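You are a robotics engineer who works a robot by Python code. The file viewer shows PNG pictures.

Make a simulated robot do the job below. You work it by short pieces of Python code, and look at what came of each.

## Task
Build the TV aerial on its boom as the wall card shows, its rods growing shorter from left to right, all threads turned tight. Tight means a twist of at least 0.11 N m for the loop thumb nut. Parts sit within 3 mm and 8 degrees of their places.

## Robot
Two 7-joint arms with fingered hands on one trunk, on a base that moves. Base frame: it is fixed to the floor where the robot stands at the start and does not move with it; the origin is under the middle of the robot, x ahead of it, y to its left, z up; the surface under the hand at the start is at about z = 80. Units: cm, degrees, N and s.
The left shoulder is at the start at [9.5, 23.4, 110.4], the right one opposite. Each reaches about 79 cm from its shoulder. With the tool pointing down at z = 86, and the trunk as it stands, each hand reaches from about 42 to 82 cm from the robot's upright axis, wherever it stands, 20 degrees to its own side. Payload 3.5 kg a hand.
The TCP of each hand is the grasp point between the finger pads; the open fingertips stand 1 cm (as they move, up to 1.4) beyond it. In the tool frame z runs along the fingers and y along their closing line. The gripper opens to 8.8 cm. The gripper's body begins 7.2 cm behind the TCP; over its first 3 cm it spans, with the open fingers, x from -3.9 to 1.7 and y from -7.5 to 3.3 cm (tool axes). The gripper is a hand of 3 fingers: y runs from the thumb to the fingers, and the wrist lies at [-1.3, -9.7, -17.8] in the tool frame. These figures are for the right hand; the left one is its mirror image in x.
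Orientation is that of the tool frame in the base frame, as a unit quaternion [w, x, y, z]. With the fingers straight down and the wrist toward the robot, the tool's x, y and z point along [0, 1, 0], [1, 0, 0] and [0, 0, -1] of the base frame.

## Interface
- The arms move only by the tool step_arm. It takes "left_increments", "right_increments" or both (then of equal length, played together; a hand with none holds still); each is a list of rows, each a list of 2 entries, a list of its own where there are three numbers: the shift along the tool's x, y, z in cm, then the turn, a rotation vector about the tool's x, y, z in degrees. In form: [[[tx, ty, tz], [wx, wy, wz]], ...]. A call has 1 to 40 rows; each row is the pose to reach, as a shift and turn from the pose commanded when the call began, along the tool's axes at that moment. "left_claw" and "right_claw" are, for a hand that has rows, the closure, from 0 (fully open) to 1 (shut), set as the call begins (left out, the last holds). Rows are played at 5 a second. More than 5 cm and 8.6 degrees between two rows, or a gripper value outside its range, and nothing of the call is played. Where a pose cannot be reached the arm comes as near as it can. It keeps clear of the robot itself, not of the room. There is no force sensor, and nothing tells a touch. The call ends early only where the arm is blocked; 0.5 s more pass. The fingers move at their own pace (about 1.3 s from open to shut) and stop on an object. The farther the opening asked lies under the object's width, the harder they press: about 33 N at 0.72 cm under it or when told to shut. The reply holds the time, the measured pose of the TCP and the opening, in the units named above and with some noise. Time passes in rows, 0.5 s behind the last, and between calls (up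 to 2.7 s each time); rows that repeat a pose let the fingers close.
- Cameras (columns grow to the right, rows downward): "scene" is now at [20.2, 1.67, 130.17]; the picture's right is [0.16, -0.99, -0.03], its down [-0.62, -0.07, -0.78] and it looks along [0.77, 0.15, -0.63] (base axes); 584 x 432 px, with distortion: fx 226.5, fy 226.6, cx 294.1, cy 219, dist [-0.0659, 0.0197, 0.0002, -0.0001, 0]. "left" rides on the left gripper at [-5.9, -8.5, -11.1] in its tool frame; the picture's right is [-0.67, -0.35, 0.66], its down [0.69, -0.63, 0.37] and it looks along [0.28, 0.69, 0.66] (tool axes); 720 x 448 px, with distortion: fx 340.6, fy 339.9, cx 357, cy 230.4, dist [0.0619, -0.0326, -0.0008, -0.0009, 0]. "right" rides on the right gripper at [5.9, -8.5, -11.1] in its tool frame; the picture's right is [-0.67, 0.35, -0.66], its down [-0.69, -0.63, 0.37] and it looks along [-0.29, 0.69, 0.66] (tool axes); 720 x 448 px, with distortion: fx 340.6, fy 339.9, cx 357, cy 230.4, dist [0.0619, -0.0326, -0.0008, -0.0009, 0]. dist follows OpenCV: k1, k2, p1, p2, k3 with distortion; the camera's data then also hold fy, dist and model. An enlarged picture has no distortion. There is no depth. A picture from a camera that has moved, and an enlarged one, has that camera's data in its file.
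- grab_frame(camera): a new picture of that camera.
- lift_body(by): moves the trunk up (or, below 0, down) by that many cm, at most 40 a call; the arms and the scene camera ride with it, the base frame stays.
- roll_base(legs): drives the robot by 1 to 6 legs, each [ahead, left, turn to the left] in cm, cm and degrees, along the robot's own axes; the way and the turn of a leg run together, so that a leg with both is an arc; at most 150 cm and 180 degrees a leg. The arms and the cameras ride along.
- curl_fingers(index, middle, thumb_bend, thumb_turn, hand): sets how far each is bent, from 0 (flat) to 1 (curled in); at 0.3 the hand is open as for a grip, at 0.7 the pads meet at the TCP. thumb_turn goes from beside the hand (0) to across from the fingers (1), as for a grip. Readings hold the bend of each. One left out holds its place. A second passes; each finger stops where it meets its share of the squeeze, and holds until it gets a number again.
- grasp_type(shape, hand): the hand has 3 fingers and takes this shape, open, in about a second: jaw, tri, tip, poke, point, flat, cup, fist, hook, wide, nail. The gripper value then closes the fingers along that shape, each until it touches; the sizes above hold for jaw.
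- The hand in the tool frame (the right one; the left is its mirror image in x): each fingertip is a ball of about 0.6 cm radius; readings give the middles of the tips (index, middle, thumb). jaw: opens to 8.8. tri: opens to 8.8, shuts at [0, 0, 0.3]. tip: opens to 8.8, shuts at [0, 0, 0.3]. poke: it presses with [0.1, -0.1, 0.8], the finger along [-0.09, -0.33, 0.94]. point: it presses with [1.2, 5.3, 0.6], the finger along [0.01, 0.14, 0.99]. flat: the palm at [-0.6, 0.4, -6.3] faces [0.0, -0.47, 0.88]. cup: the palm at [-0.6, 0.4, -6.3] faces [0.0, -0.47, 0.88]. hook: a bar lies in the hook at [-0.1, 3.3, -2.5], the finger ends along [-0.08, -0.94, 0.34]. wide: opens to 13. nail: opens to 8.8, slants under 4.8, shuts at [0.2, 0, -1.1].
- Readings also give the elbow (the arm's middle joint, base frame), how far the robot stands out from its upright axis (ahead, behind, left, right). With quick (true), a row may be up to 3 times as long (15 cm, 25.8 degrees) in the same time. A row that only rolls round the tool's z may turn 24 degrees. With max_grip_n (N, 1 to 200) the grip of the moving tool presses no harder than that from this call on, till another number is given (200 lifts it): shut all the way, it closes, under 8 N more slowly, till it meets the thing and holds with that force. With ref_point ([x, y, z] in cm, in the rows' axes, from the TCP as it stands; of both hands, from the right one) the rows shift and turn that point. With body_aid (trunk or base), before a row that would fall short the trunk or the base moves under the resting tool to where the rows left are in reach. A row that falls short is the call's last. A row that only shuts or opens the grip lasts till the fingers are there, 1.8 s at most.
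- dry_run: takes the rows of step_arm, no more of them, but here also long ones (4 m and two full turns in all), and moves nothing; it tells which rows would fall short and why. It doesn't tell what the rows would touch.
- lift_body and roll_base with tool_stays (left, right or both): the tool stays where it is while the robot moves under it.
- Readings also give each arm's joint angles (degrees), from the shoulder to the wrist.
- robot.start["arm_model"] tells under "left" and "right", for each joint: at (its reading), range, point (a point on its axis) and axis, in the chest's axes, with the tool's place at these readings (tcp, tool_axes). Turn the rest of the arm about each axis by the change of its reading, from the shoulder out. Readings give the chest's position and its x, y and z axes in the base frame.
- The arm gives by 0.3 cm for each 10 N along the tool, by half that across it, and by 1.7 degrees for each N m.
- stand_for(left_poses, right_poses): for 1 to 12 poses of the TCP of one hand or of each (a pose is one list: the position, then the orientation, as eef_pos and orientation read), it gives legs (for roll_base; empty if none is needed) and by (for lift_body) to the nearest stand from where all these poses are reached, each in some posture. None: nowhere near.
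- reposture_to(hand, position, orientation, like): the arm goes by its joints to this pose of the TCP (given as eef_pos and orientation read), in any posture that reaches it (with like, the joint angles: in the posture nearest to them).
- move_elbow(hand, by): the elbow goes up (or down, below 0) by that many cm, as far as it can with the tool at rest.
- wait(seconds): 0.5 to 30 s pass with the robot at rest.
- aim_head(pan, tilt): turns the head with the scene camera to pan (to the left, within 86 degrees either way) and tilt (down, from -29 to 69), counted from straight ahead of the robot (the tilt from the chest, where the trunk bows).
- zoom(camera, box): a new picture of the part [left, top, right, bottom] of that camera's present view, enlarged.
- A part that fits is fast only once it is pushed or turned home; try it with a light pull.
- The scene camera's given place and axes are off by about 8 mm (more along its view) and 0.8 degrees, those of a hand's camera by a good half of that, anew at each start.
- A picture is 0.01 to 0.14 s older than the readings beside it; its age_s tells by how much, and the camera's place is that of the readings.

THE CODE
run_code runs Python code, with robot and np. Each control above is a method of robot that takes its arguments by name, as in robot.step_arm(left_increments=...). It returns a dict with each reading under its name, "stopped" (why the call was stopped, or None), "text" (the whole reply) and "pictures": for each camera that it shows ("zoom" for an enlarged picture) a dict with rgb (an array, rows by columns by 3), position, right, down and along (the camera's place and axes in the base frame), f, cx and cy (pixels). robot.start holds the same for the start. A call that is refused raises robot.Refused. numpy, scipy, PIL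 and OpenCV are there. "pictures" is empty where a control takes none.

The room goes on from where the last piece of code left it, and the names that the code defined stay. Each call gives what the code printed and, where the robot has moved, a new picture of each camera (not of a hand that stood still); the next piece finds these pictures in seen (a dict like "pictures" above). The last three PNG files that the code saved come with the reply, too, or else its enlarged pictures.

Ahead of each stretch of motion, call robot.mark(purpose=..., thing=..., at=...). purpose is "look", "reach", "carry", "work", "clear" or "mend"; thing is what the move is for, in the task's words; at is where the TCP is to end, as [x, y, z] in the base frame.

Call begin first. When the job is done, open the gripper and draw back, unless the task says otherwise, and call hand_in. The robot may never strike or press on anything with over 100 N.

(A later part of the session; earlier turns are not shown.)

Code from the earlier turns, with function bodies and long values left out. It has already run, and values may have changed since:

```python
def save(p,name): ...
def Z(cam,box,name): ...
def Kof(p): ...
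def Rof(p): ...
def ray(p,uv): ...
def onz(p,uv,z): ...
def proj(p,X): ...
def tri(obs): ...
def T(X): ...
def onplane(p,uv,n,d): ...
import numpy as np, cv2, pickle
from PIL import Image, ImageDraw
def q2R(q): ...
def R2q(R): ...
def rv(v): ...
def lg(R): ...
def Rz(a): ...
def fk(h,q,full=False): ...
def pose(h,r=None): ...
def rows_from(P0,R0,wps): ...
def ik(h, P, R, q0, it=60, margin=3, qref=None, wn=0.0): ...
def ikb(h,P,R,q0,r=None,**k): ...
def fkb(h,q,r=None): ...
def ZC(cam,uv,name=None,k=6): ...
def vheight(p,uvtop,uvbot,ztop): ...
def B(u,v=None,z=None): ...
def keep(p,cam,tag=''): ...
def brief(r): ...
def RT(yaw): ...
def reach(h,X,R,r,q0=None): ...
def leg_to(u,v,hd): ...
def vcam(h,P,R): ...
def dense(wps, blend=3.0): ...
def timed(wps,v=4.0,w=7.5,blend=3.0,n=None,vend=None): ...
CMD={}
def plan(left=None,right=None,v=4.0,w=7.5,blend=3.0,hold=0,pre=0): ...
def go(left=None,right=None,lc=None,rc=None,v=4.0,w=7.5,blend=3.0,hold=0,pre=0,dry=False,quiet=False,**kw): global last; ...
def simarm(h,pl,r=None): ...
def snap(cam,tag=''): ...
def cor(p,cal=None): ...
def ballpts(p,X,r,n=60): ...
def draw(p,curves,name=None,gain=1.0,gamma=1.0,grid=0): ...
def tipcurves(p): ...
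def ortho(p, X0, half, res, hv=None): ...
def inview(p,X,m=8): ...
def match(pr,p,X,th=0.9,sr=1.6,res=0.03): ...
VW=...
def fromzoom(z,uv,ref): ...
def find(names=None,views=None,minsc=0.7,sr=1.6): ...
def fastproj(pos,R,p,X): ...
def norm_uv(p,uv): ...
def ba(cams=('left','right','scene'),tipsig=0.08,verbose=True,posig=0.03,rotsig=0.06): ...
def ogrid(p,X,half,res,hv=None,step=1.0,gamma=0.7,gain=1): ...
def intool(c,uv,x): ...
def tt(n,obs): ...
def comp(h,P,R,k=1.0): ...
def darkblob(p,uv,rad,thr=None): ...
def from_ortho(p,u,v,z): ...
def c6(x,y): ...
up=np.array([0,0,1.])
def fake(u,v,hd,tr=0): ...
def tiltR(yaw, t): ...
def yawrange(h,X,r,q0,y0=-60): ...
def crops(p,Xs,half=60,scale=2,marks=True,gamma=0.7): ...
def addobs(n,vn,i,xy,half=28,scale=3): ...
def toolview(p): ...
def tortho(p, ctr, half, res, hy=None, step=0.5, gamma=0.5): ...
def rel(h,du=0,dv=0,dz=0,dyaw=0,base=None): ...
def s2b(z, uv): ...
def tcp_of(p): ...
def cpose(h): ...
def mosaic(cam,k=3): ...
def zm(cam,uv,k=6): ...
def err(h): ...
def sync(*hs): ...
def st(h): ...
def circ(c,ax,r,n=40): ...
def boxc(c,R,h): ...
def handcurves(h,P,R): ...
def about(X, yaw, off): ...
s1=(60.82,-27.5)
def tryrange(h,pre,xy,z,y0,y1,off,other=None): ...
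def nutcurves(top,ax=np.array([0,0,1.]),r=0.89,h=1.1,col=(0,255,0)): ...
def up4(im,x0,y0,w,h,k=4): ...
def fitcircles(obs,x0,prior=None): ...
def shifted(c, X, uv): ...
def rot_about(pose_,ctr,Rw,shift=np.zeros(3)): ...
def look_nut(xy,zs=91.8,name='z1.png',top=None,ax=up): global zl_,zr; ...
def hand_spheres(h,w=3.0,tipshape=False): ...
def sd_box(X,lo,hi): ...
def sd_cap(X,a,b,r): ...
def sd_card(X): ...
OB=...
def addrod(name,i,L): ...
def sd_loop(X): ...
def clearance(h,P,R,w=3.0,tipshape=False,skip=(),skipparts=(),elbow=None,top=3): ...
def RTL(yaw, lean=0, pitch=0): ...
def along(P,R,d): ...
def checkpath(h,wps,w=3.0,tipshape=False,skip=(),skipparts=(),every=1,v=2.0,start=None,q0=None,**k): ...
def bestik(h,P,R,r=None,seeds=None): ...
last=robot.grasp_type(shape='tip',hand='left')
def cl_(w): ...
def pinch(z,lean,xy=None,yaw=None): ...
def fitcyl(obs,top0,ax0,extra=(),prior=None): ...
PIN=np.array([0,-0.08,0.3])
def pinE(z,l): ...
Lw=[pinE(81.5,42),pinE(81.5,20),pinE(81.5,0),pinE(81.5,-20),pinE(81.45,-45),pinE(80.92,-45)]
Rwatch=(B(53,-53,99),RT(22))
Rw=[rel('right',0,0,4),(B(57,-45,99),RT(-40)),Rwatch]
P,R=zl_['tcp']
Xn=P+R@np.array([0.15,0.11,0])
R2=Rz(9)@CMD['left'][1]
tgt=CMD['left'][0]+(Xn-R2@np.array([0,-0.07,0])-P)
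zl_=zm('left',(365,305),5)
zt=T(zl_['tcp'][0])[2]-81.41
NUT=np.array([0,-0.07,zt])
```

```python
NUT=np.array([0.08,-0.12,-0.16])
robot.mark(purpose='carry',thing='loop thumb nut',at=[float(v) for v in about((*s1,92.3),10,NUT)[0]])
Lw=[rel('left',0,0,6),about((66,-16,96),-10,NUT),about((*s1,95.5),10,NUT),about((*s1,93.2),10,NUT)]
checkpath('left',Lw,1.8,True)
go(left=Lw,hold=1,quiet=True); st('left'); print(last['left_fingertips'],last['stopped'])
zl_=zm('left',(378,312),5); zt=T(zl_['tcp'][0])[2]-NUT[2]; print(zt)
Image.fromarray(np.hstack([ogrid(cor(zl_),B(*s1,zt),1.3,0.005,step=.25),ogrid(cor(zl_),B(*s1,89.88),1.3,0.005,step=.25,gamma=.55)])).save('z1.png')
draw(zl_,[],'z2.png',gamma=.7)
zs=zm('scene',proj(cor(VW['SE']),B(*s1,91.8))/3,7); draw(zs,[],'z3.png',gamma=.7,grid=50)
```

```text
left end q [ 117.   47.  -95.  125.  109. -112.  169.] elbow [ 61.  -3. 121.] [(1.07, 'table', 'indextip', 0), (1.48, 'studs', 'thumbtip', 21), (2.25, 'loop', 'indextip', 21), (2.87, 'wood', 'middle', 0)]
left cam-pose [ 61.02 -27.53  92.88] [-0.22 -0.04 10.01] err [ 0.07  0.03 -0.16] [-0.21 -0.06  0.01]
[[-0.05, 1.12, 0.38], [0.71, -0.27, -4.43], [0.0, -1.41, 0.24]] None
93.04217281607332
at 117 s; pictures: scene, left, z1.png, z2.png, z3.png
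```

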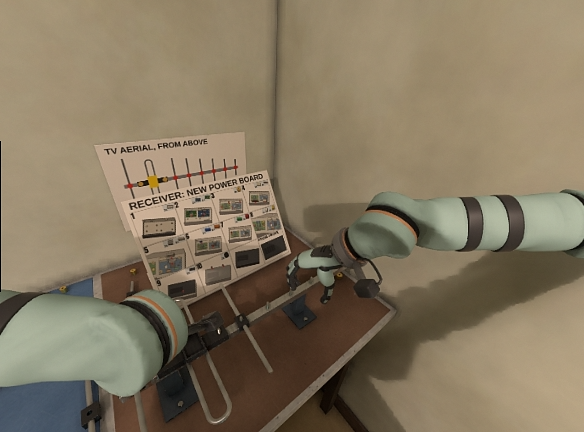

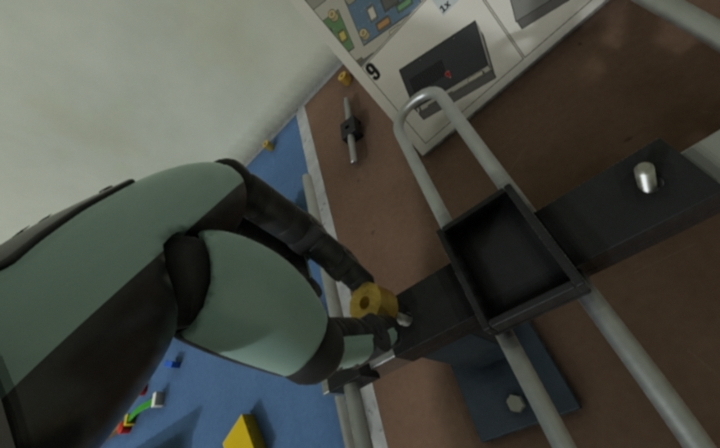

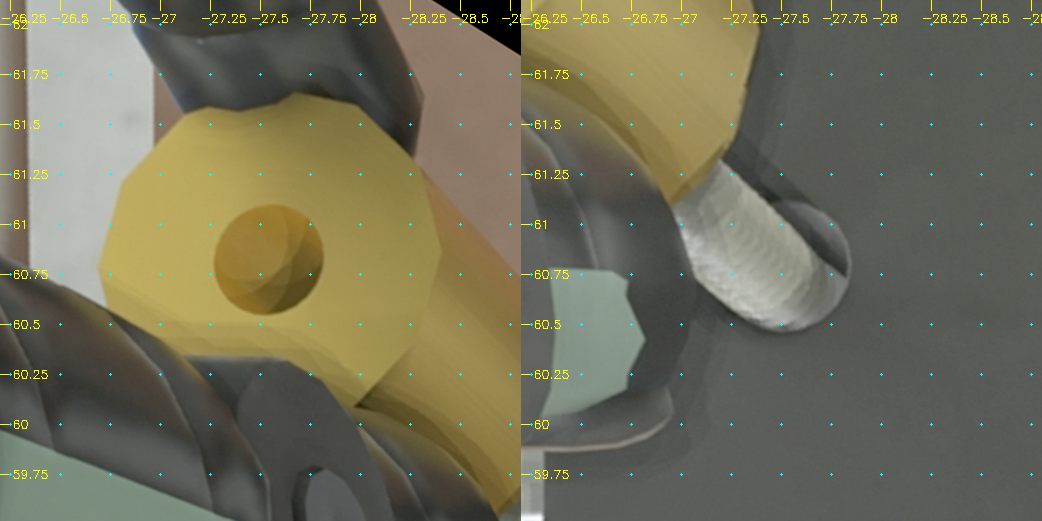

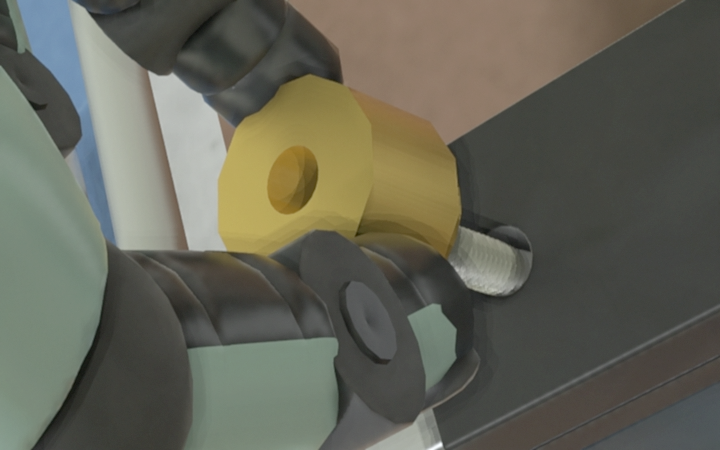

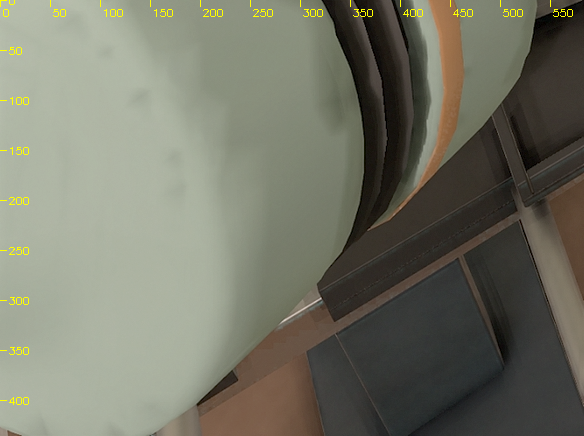

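```python
Image.fromarray(tortho(zl_,(0,0,-0.16),1.6,0.006,1.6,gamma=.7,step=.25)).save('z1.png')
Image.fromarray(up4(draw(zl_,[],gamma=.6),200,60,350,250,3)).save('z2.png')
```

```text
at 117 s; pictures: z1.png, z2.png
```

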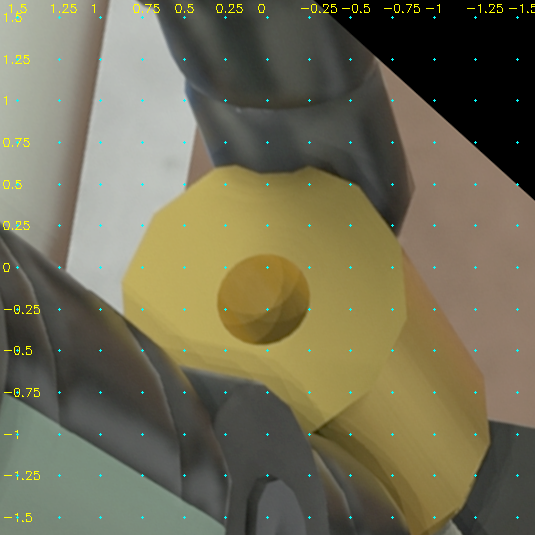

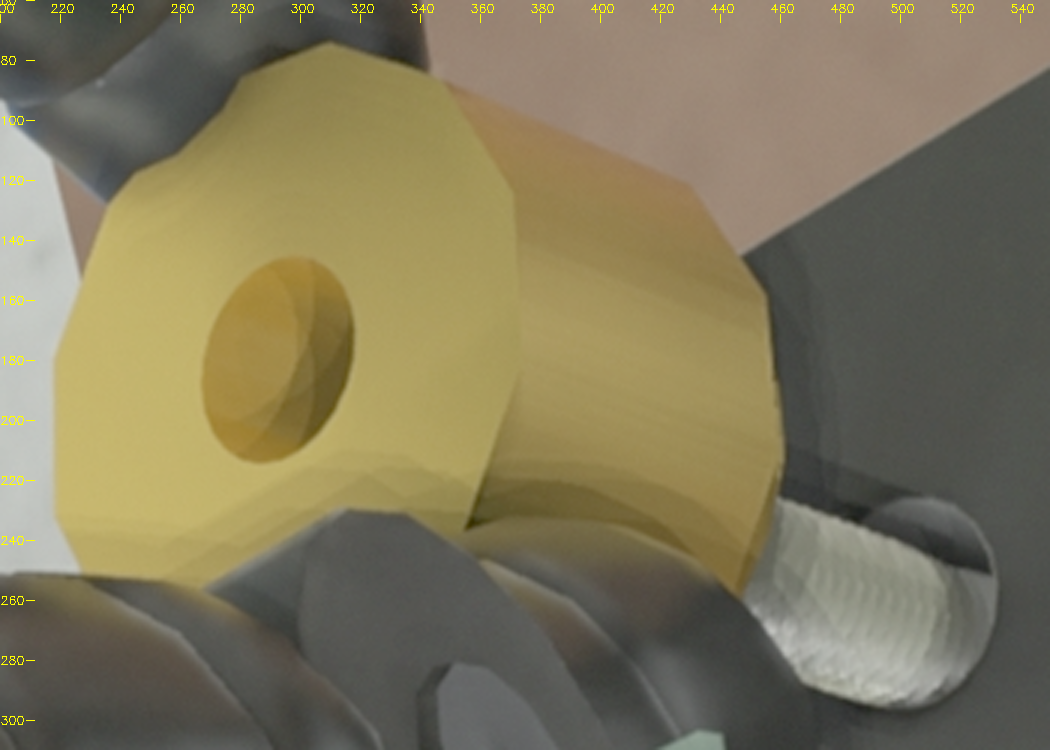

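```python
cl=cor(zl_)
obs=[(cl,[(218,181),(218,231),(236,128),(309,74),(347,87),(371,125),(373,180),(355,236)],0,0.9),(cl,[(298,145),(318,175),(286,214),(267,187),(275,160),(310,198)],0,0.28),(cl,[(430,121),(455,158),(461,209)],1.13,0.9)]
top,ax,r_=fitcyl(obs,B(*s1,93.04),up); print(T(top),T(ax),r_.round(2),'bottom',T(top-1.41*ax))
top,ax,r_=fitcyl(obs,B(*s1,93.04),up,prior=lambda t,a:[(t[2]-93.02)*0.5]); print(T(top),T(ax),r_.round(2),'bottom',T(top-1.41*ax))
# stud axis: mid line between its two silhouettes
for uv in [((460,226),(449,262)),((492,236),(478,290))]:
    m=np.mean(uv,0); print([T(onz(cl,m,z)).round(2) for z in (89.9,90.3,90.7)])
print('hole',T(onz(cl,(503,261),89.88)))
```

```text
[ 60.93 -27.42  92.86] [0.04 0.05 1.  ] [-0.01 -0.   -0.    0.   -0.    0.   -0.01  0.    0.01  0.01  0.01  0.01  0.01  0.   -0.   -0.01  0.  ] bottom [ 60.88 -27.49  91.45]
[ 60.85 -27.51  93.  ] [0.05 0.05 1.  ] [-0.01 -0.01 -0.   -0.   -0.01  0.   -0.    0.01  0.01  0.01  0.   -0.    0.    0.   -0.   -0.02 -0.01 -0.01] bottom [ 60.77 -27.58  91.59]
[array([ 61.17, -27.09,  89.9 ]), array([ 60.97, -27.31,  90.3 ]), array([ 60.77, -27.53,  90.7 ])]
[array([ 60.84, -27.34,  89.9 ]), array([ 60.65, -27.55,  90.3 ]), array([ 60.46, -27.76,  90.7 ])]
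hole [ 60.78 -27.52  89.88]
at 117 s; pictures: none, as the robot has not moved
```

```python
robot.mark(purpose='work',thing='loop thumb nut',at=[float(v) for v in about((*s1,92.3),10,NUT)[0]])
def align(pose_,ctr,ax,shift):
    k_=np.cross(ax,up); n=np.linalg.norm(k_); return rot_about(pose_,ctr,rv(k_/max(n,1e-9)*np.degrees(np.arcsin(n))),shift)
t1=align(CMD['left'],B(60.82,-27.54,91.55),B(0.025,0.03,1),B(-0.04,0.04,-0.3))
go(left=[t1,(t1[0]-0.5*up,t1[1])],v=0.4,blend=0.1,quiet=True); st('left'); print(last['left_fingertips'])
def nutview(h,xy,zt,name='z1.png'):
    z=zm(h,(378,312) if h=='left' else (345,312),5)
    Image.fromarray(np.hstack([draw(z,[],gamma=.7),tortho(z,(0,0,-0.16),1.35,0.006,1.35,gamma=.7,step=.25)[:450]])).save(name); return z
zl_=nutview('left',s1,92.3)
```

```text
left cam-pose [ 61.04 -27.49  92.1 ] [ 2.04 -1.11 10.11] err [ 0.16  0.07 -0.14] [0.09 0.01 0.11]
[[-0.01, 1.26, 0.32], [0.7, -0.29, -4.3], [0.0, -1.41, 0.24]]
at 118 s; pictures: scene, left, z1.png
```

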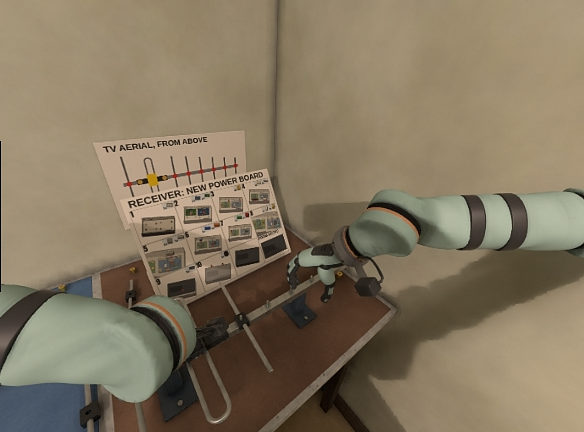

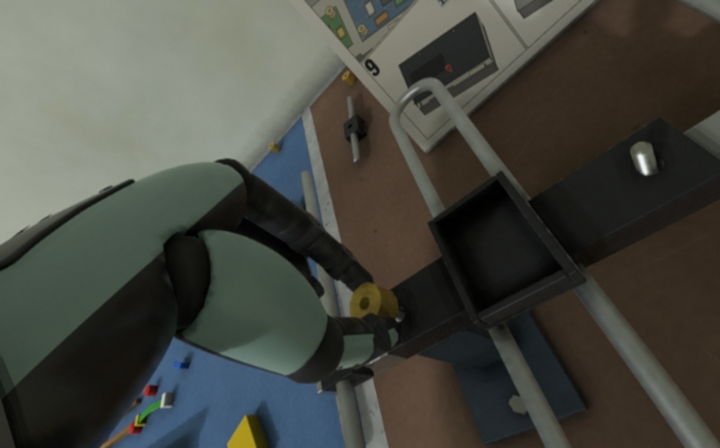

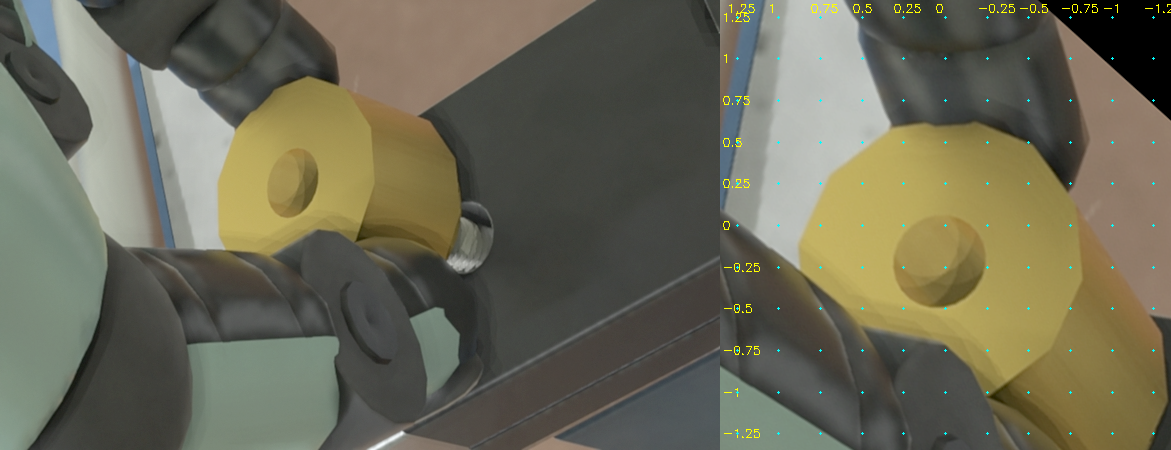

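```python
go(left=[rel('left',-0.02,0,-0.3)],v=0.3,quiet=True); st('left'); print(last['left_fingertips'])
zl_=nutview('left',s1,92.3)
```

```text
left cam-pose [ 61.   -27.41  91.67] [ 2.07 -1.04  9.99] err [ 0.15  0.16 -0.27] [ 0.12  0.09 -0.01]
[[-0.04, 1.07, 0.29], [0.79, -0.28, -4.12], [-0.06, -1.62, 0.37]]
at 119 s; pictures: scene, left, z1.png
```

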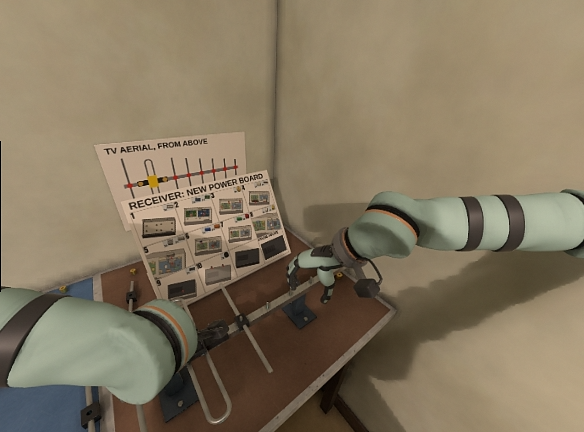

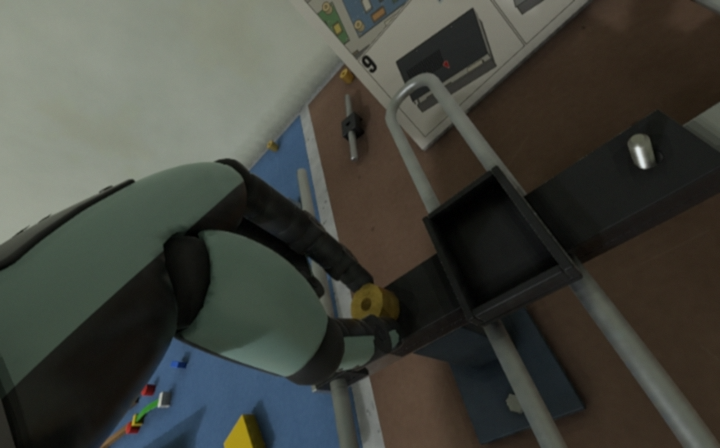

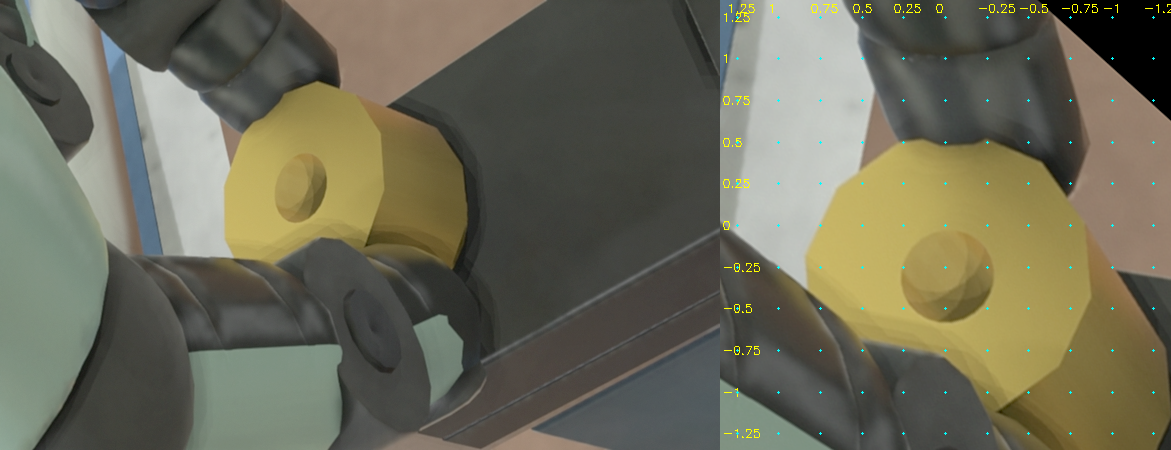

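```python
go(left=[rel('left',-0.08,-0.06,-0.3)],v=0.3,quiet=True); st('left'); print(last['left_fingertips'])
zl_=nutview('left',s1,92.3)
Image.fromarray(ogrid(cor(zl_),B(*s1,91.55),1.3,0.005,step=.25)).save('z2.png')
```

```text
left cam-pose [ 60.76 -27.68  91.38] [ 1.97 -1.08 10.04] err [-0.02 -0.06 -0.26] [0.03 0.03 0.04]
[[0.03, 1.14, 0.31], [0.77, -0.28, -4.37], [-0.01, -1.33, 0.13]]
at 120 s; pictures: scene, z1.png, z2.png
```

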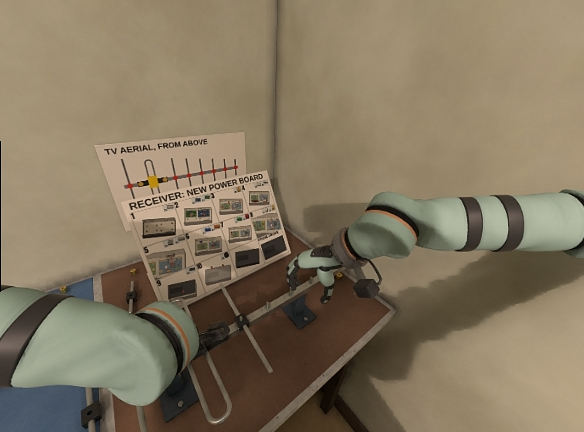

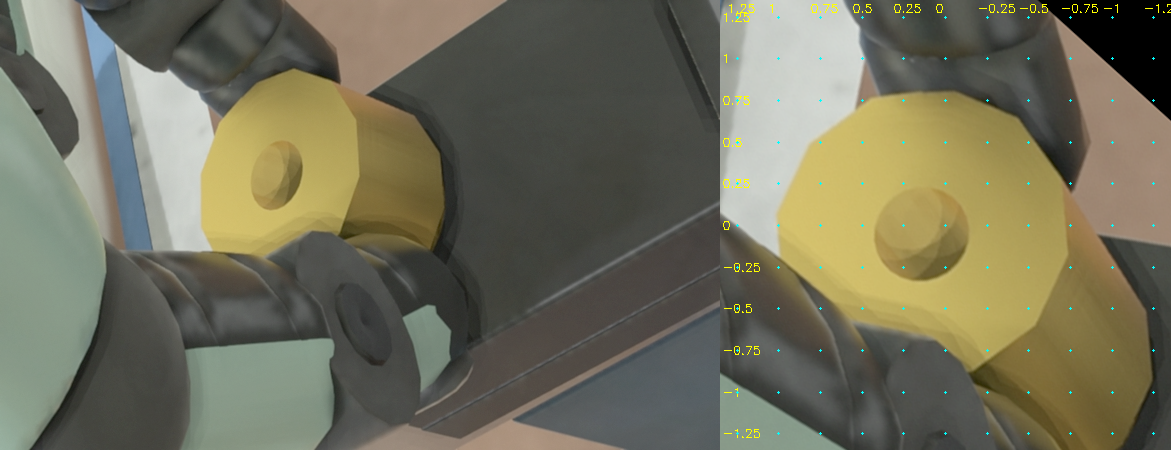

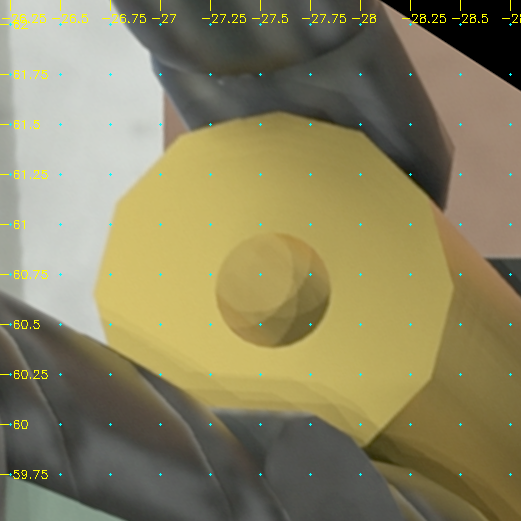

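```python
NUT=np.array([0.05,-0.14,-0.16])
def turn_wps(h,ang,dz=0.0,off=None,base=None):
    base=base or CMD[h]; c=base[0]+base[1]@(NUT if off is None else off); n=int(np.ceil(abs(ang)/5))
    return [rot_about(base,c,Rz(ang*k/n),up*dz*k/n) for k in range(1,n+1)]
W=turn_wps('left',-180,-0.03); checkpath('left',W,1.8,True,blend=0)
go(left=W,w=8.2,blend=0,quiet=True); st('left'); print(last['left_fingertips'],last['stopped'],last['left_joint angles'],last['time_s'])
zl_=nutview('left',s1,92.3)
zs=zm('scene',proj(cor(VW['SE']),B(*s1,91))/3,8); draw(cor(zs),nutcurves(B(60.7,-27.57,91.7)),'z3.png',gamma=.7,grid=50)
```

```text
left end q [  88.   47.  -67.   89.  161. -110.  -56.] elbow [ 62.   1. 109.] [(0.28, 'studs', 'thumbtip', 33), (0.8, 'loop', 'thumbtip', 28), (1.79, 'rod1', 'thumbtip', 20), (1.8, 'boom', 'thumbtip', 28)]
left cam-pose [ 60.41 -27.44  91.4 ] [  -1.81   -3.15 -170.05] err [-0.06  0.14 -0.22] [-0.18  0.08 -0.08]
[[0.03, 1.14, 0.31], [0.75, -0.3, -4.07], [-0.01, -1.53, 0.27]] None [89.0, 48.6, -68.8, 90.3, 161.3, -108.1, -56.8] 125.7
at 126 s; pictures: scene, left, z1.png, z3.png
```

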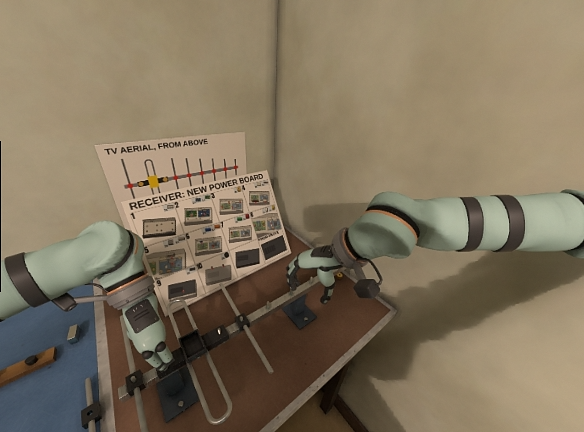

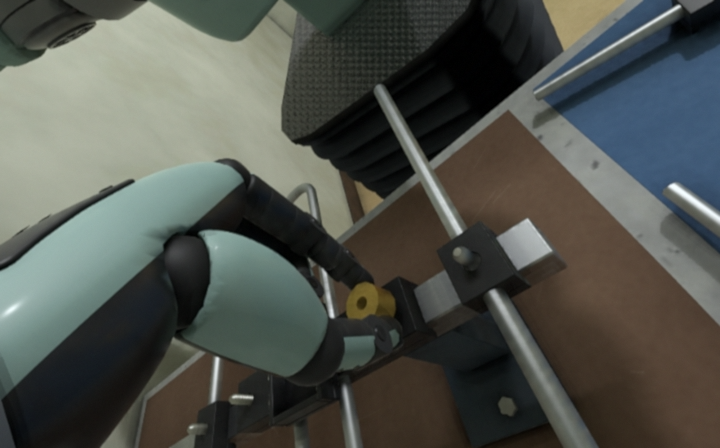

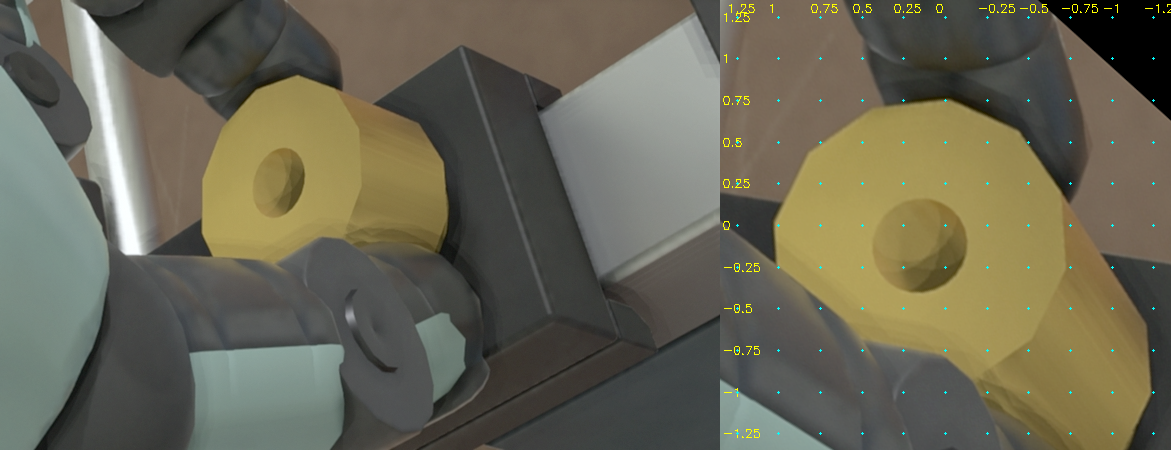

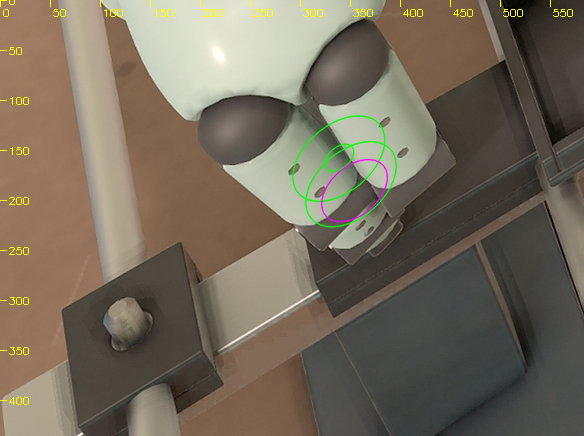

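```python
AX=CMD['left'][0]+CMD['left'][1]@NUT; print(T(AX))
def rollrows(ang,step):
    n=int(np.ceil(abs(ang)/step))+1; w=np.ones(n); w[0]=w[-1]=0.5; return np.cumsum(w)/w.sum()*ang
def roll(h,ang,step=18,claw=None,pre=0,hold=0,dry=False,**kw):
    # ang: world yaw change (ccw +), tool z pointing down
    global last
    rows=[[[0,0,0],[0,0,0]]]*pre+[[[0,0,0],[0,0,float(-a)]] for a in rollrows(ang,step)]; rows+=[rows[-1]]*hold
    if dry: return robot.dry_run(**{h+'_increments':rows})['text'].split('\n')[0]
    if claw is not None: kw[h+'_claw']=float(claw)
    last=robot.step_arm(**{h+'_increments':rows},**kw)
    CMD[h]=(CMD[h][0],CMD[h][1]@rv([0,0,-ang]))
    if last['stopped']: print('STOPPED',last['stopped'],last['text']); sync(h)
P0_=np.array([AX[0],AX[1],CMD['left'][0][2]+0.02])
go(left=[(P0_,RT(-165))],lc=cl_(2.9),pre=1,quiet=True); print(last['left_fingertips'])
print(roll('left',173,20,dry=True))
roll('left',173,20); st('left'); print(last['left_joint angles'],last['time_s'])
zl_=nutview('left',s1,92.3)
```

```text
[ 60.62 -27.6   91.77]
[[0.02, 2.03, 0.24], [0.85, -0.28, -3.98], [-0.05, -2.11, 0.34]]
every row is in reach
left cam-pose [ 60.65 -27.63  91.49] [-0.05 -0.15  8.12] err [ 0.02 -0.03 -0.14] [-0.04 -0.15  0.12]
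[115.7, 46.3, -97.2, 126.3, 104.2, -110.2, 169.3] 130.4
at 130 s; pictures: scene, left, z1.png
```

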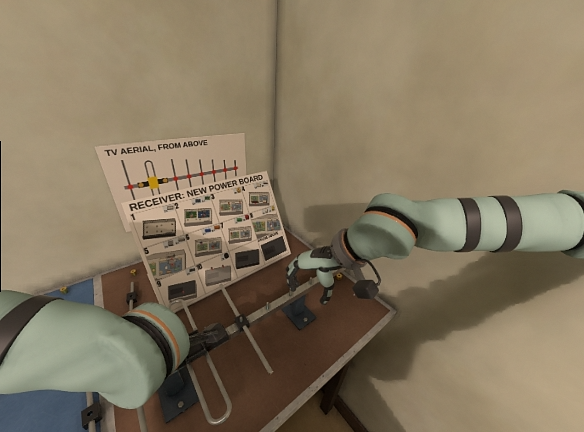

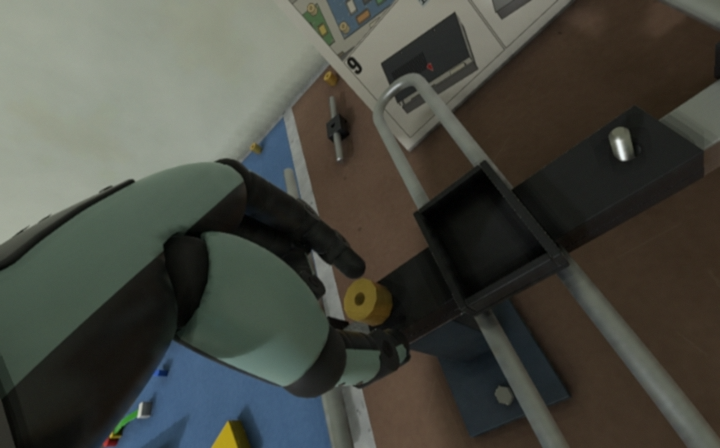

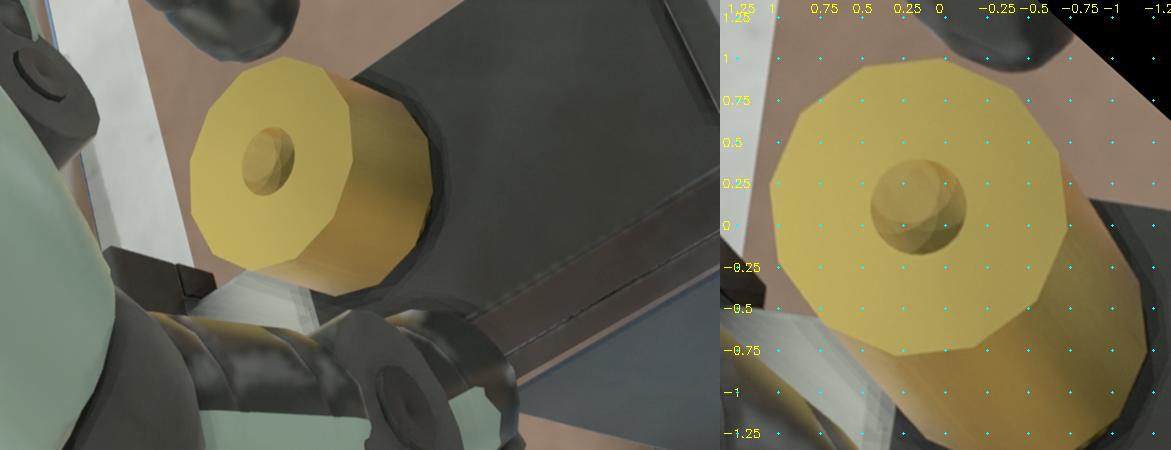

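```python
def yellow_top(z,seed,tol=14):
    # centre and size of the nut's flat top by flood fill
    im=cv2.GaussianBlur(np.asarray(z['rgb']),(0,0),1.2); m=np.zeros((im.shape[0]+2,im.shape[1]+2),np.uint8)
    cv2.floodFill(im.copy(),m,tuple(int(v) for v in seed),(0,0,0),(1,1,1),(1,1,1),4|cv2.FLOODFILL_MASK_ONLY|(255<<8)); return m[1:-1,1:-1]
z2_=zm('left',(622,140),6); draw(z2_,[],'z1.png',gamma=.7,grid=50)
Image.fromarray(np.hstack([ogrid(cor(zl_),B(*s1,89.88),1.8,0.007,step=.25,gamma=.55),ogrid(cor(zl_),B(*s1,91.6),1.8,0.007,step=.25)])).save('z2.png')
Image.fromarray(np.hstack([ogrid(cor(z2_),B(60.82,-37.88,89.88),1.8,0.007,step=.25,gamma=.55),ogrid(cor(z2_),B(60.82,-37.88,91.1),1.8,0.007,step=.25)])).save('z3.png')
```

```text
at 130 s; pictures: z1.png, z2.png, z3.png
```

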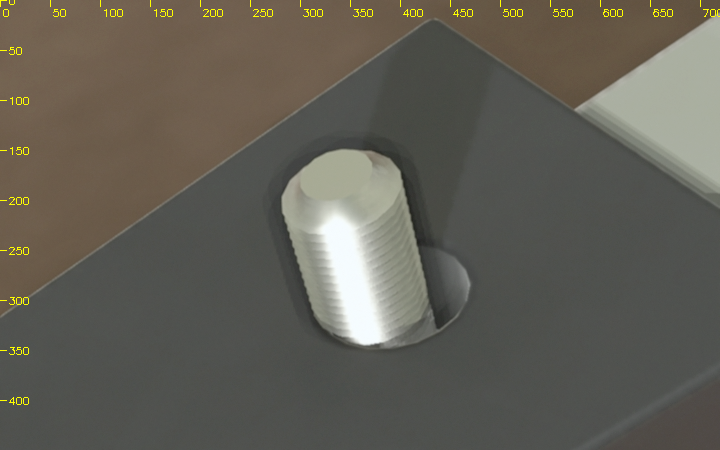

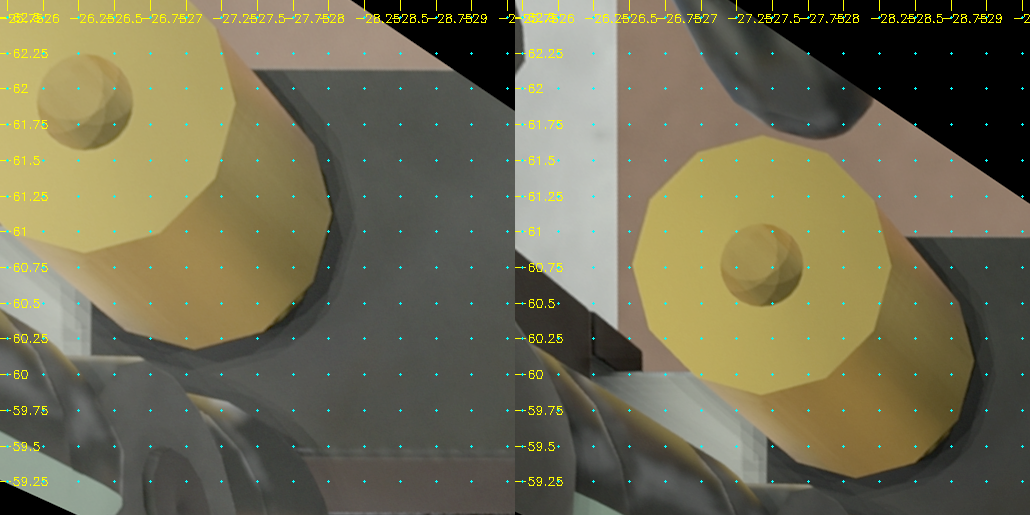

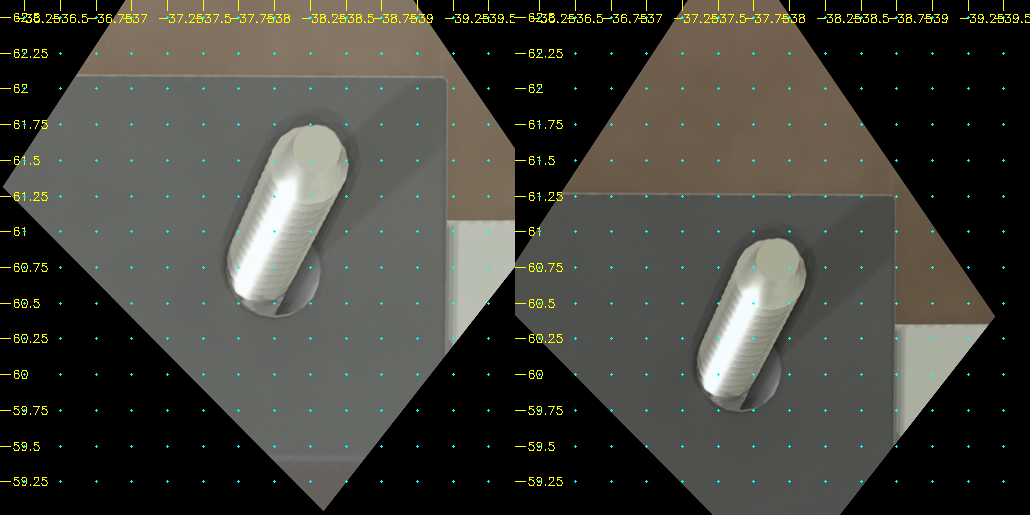

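```python
def nutfit(z,zt=-0.16):
    # centre, radius and 12-gon phase of the nut's top in tool coordinates
    res=0.006; im=tortho(z,(0,0,zt),1.4,res,1.4,step=10,gamma=1).astype(np.float32); c=(im.shape[0]-1)/2
    im=cv2.GaussianBlur(im,(0,0),1.5); gx=cv2.Sobel(im,cv2.CV_32F,1,0); gy=cv2.Sobel(im,cv2.CV_32F,0,1)
    t=np.linspace(0,2*np.pi,120,endpoint=False)
    def score(x,y,r):
        px=(c-(x+r*np.cos(t))/res).astype(np.float32)[None]; py=(c-(y+r*np.sin(t))/res).astype(np.float32)[None]
        g=cv2.remap(gx,px,py,cv2.INTER_LINEAR)[0]*np.cos(t)[:,None]+cv2.remap(gy,px,py,cv2.INTER_LINEAR)[0]*np.sin(t)[:,None]
        return np.sqrt(np.linalg.norm(g,axis=1)).mean()
    b=max((score(x,y,0.283),x,y) for x in np.arange(-.4,.41,.02) for y in np.arange(-.5,.41,.02))
    b=max((score(x,y,r),x,y,r) for x in b[1]+np.arange(-.02,.021,.005) for y in b[2]+np.arange(-.02,.021,.005) for r in (.275,.28,.285,.29))
    p=max((score(b[1],b[2],R_*np.cos(np.pi/12)/np.cos((t-np.radians(ph))%(np.pi/6)-np.pi/12)),ph,R_) for ph in range(30) for R_ in np.arange(.86,.93,.005))
    return round(b[1],3),round(b[2],3),round(p[2],3),p[1]
def plate_ref(z,xy):
    # u of the plate's rear edge as this camera sees it
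    im=ortho(cor(z),B(62.1,xy[1]+(-1.3 if xy[1]>-30 else 1.3),89.88),0.5,0.005,0.2).astype(float); pr=(im[...,0]-im[...,2]).mean(1); g=-np.gradient(cv2.GaussianBlur(pr[:,None],(0,0),2)[:,0]); return 62.6-np.argmax(g)*0.005
def nut_h(z,xy):
    f=nutfit(z); P,R=z['tcp']; X=P+R@np.array([f[0],f[1],-0.16]); o=cor(z)['position']; uc=plate_ref(z,xy)-1.335
    a,b=T(o),T(X); s=(uc-a[0])/(b[0]-a[0]); return f,round(a[2]+s*(b[2]-a[2]),3)
print(nut_h(zl_,s1))
def stroke(h,xy,ang=175,dz=-0.04,close=None,back=True,n=22):
    global zl_
    P,R=CMD[h]
    roll(h,-ang,15,claw=close or cl_(1.3),pre=1,max_grip_n=n); z=zm(h,(378,312) if h=='left' else (345,312),5)
    print(' end',nutfit(z),last[h+'_fingertips'][::2],lg(cpose(h)[1]@CMD[h][1].T).round(2),last[h+'_joint angles'])
    if back:
        roll(h,ang,20,claw=cl_(2.9),pre=1); z2=zm(h,(378,312) if h=='left' else (345,312),5); print(' back',nut_h(z2,xy),last['time_s'])
    zl_=z2 if back else z
    Image.fromarray(np.hstack([draw(z,[],gamma=.7),draw(zl_,[],gamma=.7)])).save('z1.png')
stroke('left',s1); stroke('left',s1)
```

```text
((np.float64(0.16), np.float64(0.11), np.float64(0.905), 8), np.float64(91.548))
 end (np.float64(0.065), np.float64(0.0), np.float64(0.9), 15) [[-0.09, 1.24, 0.31], [-0.01, -1.25, 0.08]] [-0.46  0.53  0.43] [90.2, 49.2, -70.6, 90.9, 159.8, -105.2, -55.1]
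 back ((np.float64(0.075), np.float64(0.035), np.float64(0.905), 11), np.float64(91.505)) 137.9
 end (np.float64(0.01), np.float64(-0.065), np.float64(0.895), 11) [[0.03, 1.14, 0.26], [-0.12, -1.18, 0.19]] [-0.09  0.24 -0.13] [91.5, 49.4, -71.9, 91.0, 160.2, -104.7, -55.8]
 back ((np.float64(0.045), np.float64(0.025), np.float64(0.9), 8), np.float64(91.471)) 145.3
at 145 s; pictures: scene, z1.png
```

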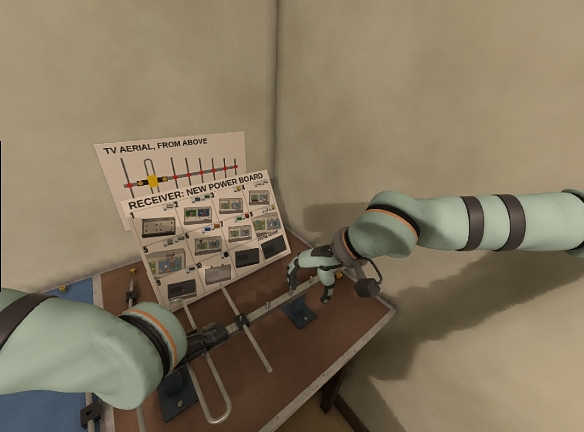

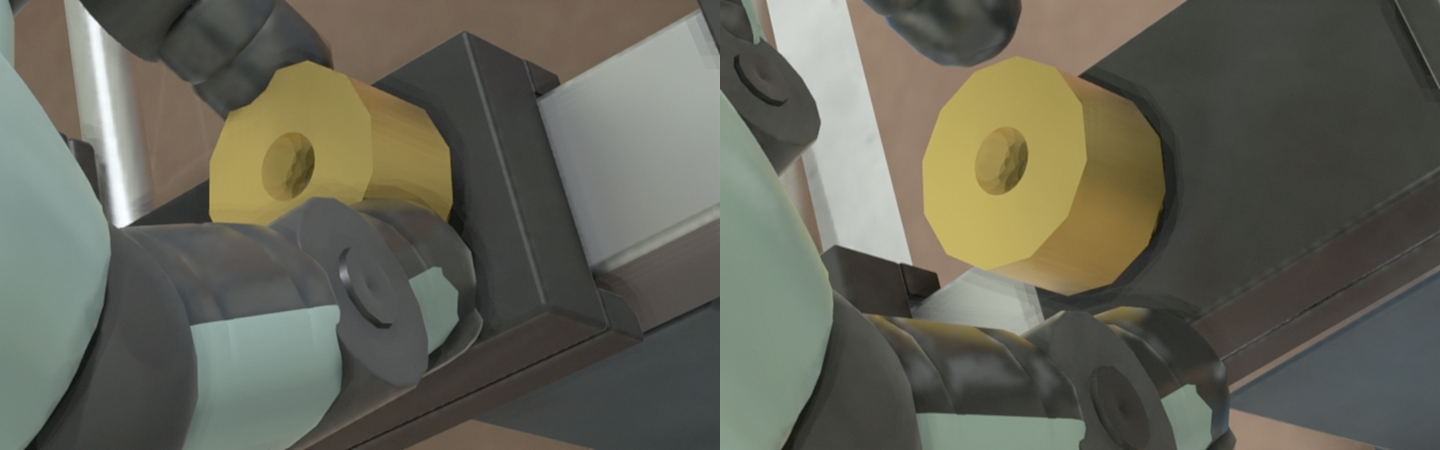

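```python
def screw(h,xy,nmax,ang=175,ph0=None,n=22):
    global zl_
    for i in range(nmax):
        roll(h,-ang,15,claw=cl_(1.3),pre=1,max_grip_n=n); z=zm(h,(378,312) if h=='left' else (345,312),5); f=nutfit(z); tp=last[h+'_fingertips'][::2]
        print(' end',[float(v) for v in f],tp,lg(cpose(h)[1]@CMD[h][1].T).round(2)); zl_=z
        Image.fromarray(draw(z,[],gamma=.7)).save('z1.png')
        dph=0 if ph0 is None else (f[3]-ph0+15)%30-15
        if last['stopped'] or abs(tp[0][0]-tp[1][0])>0.3 or abs(dph)>9: print('resistance?',dph); return
        roll(h,ang,20,claw=cl_(2.9),pre=1); z2=zm(h,(378,312) if h=='left' else (345,312),5); f2,hh=nut_h(z2,xy); ph0=f2[3]; print(' back',[float(v) for v in f2],hh,last['time_s']); zl_=z2
        Image.fromarray(np.hstack([draw(z,[],gamma=.7),draw(z2,[],gamma=.7)])).save('z1.png')
go(left=[rel('left',0,0,-0.2)],quiet=True)
screw('left',s1,3,ph0=8)
```

```text
end [0.4, 0.025, 0.915, 28.0] [[-0.03, 1.19, 0.28], [-0.11, -1.29, 0.22]] [ 0.07 -0.    0.06]
resistance? -10
at 150 s; pictures: scene, left, z1.png
```

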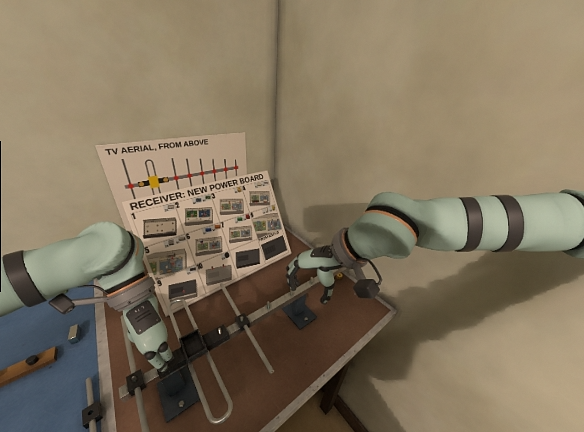

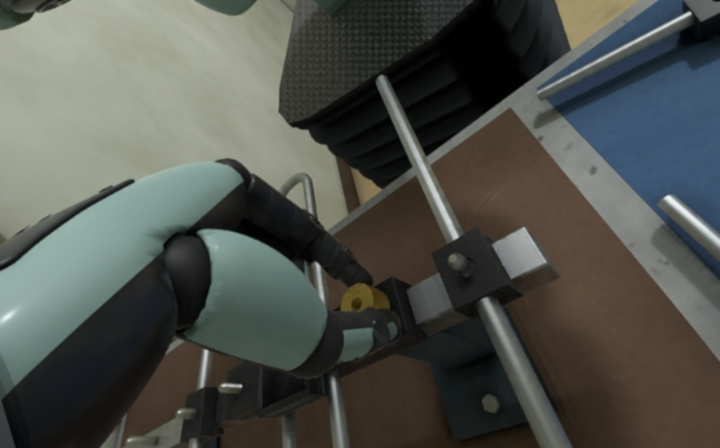

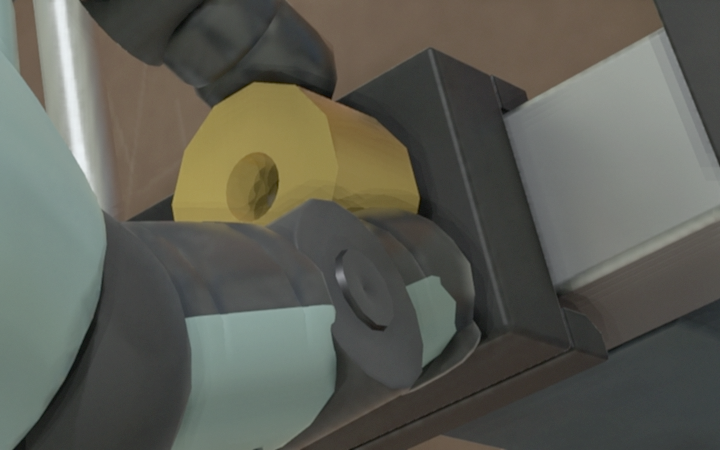

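```python
roll('left',175,20,claw=cl_(2.9),pre=1); zl_=zm('left',(378,312),5); print(nut_h(zl_,s1)); st('left'); print(T(CMD['left'][0]))
draw(zl_,[],'z1.png',gamma=.7)
```

```text
((np.float64(0.19), np.float64(0.18), np.float64(0.915), 24), np.float64(91.433))
left cam-pose [ 60.63 -27.59  91.27] [-0.49 -0.23  8.31] err [ 0.01  0.01 -0.16] [-0.48 -0.26  0.31]
[ 60.62 -27.6   91.43]
at 154 s; pictures: scene, left, z1.png
```

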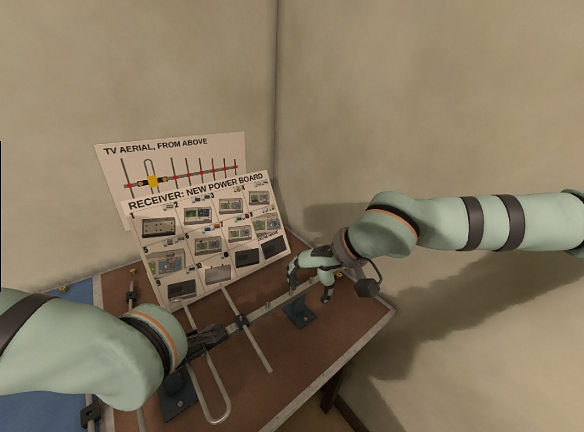

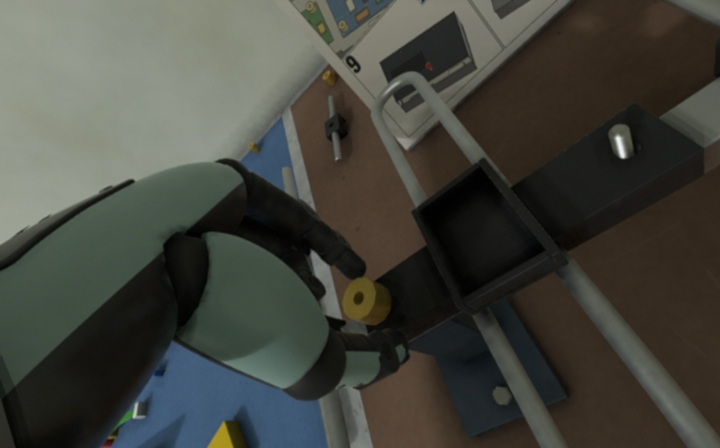

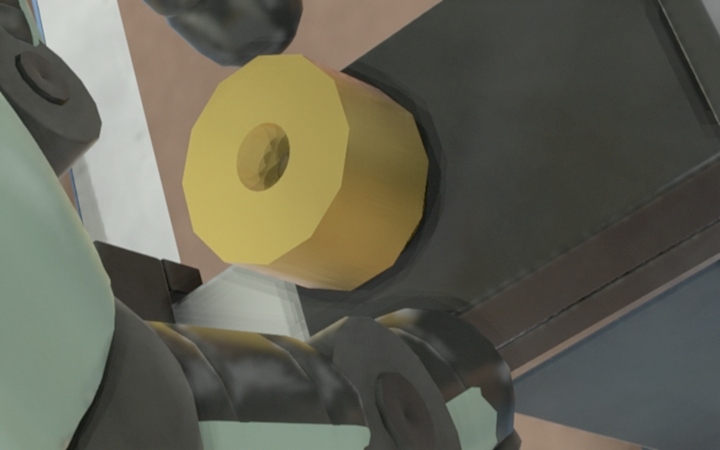

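```python
def screw(h,xy,nmax,ang=175,h0=None,n=22,step=13):
    global zl_
    for i in range(nmax):
        roll(h,-ang,step,claw=cl_(1.3),pre=1,max_grip_n=n); z=zm(h,(378,312) if h=='left' else (345,312),5); f=nutfit(z); tp=last[h+'_fingertips'][::2]
        print(' end',[float(v) for v in f],tp,lg(cpose(h)[1]@CMD[h][1].T).round(2)); zl_=z
        Image.fromarray(draw(z,[],gamma=.7)).save('z1.png')
        if last['stopped'] or abs(tp[0][0]-tp[1][0])>0.28: print('resistance?'); return
        roll(h,ang,18,claw=cl_(2.9),pre=1); z2=zm(h,(378,312) if h=='left' else (345,312),5); f2,hh=nut_h(z2,xy); print(' back',[float(v) for v in f2],hh,last['time_s']); zl_=z2
        Image.fromarray(np.hstack([draw(z,[],gamma=.7),draw(z2,[],gamma=.7)])).save('z1.png')
        if h0 is not None and h0-hh<0.022: print('height stopped'); return
        h0=hh
go(left=[(CMD['left'][0]+CMD['left'][1]@np.array([0.04,0.02,0]),CMD['left'][1])],quiet=True)
screw('left',s1,3,h0=91.433)
```

```text
end [0.135, 0.03, 0.915, 8.0] [[-0.02, 1.21, 0.3], [-0.13, -1.27, 0.21]] [-0.22 -0.14 -0.05]
 back [0.18, 0.15, 0.91, 4.0] 91.43 162.3
height stopped
at 162 s; pictures: scene, z1.png
```

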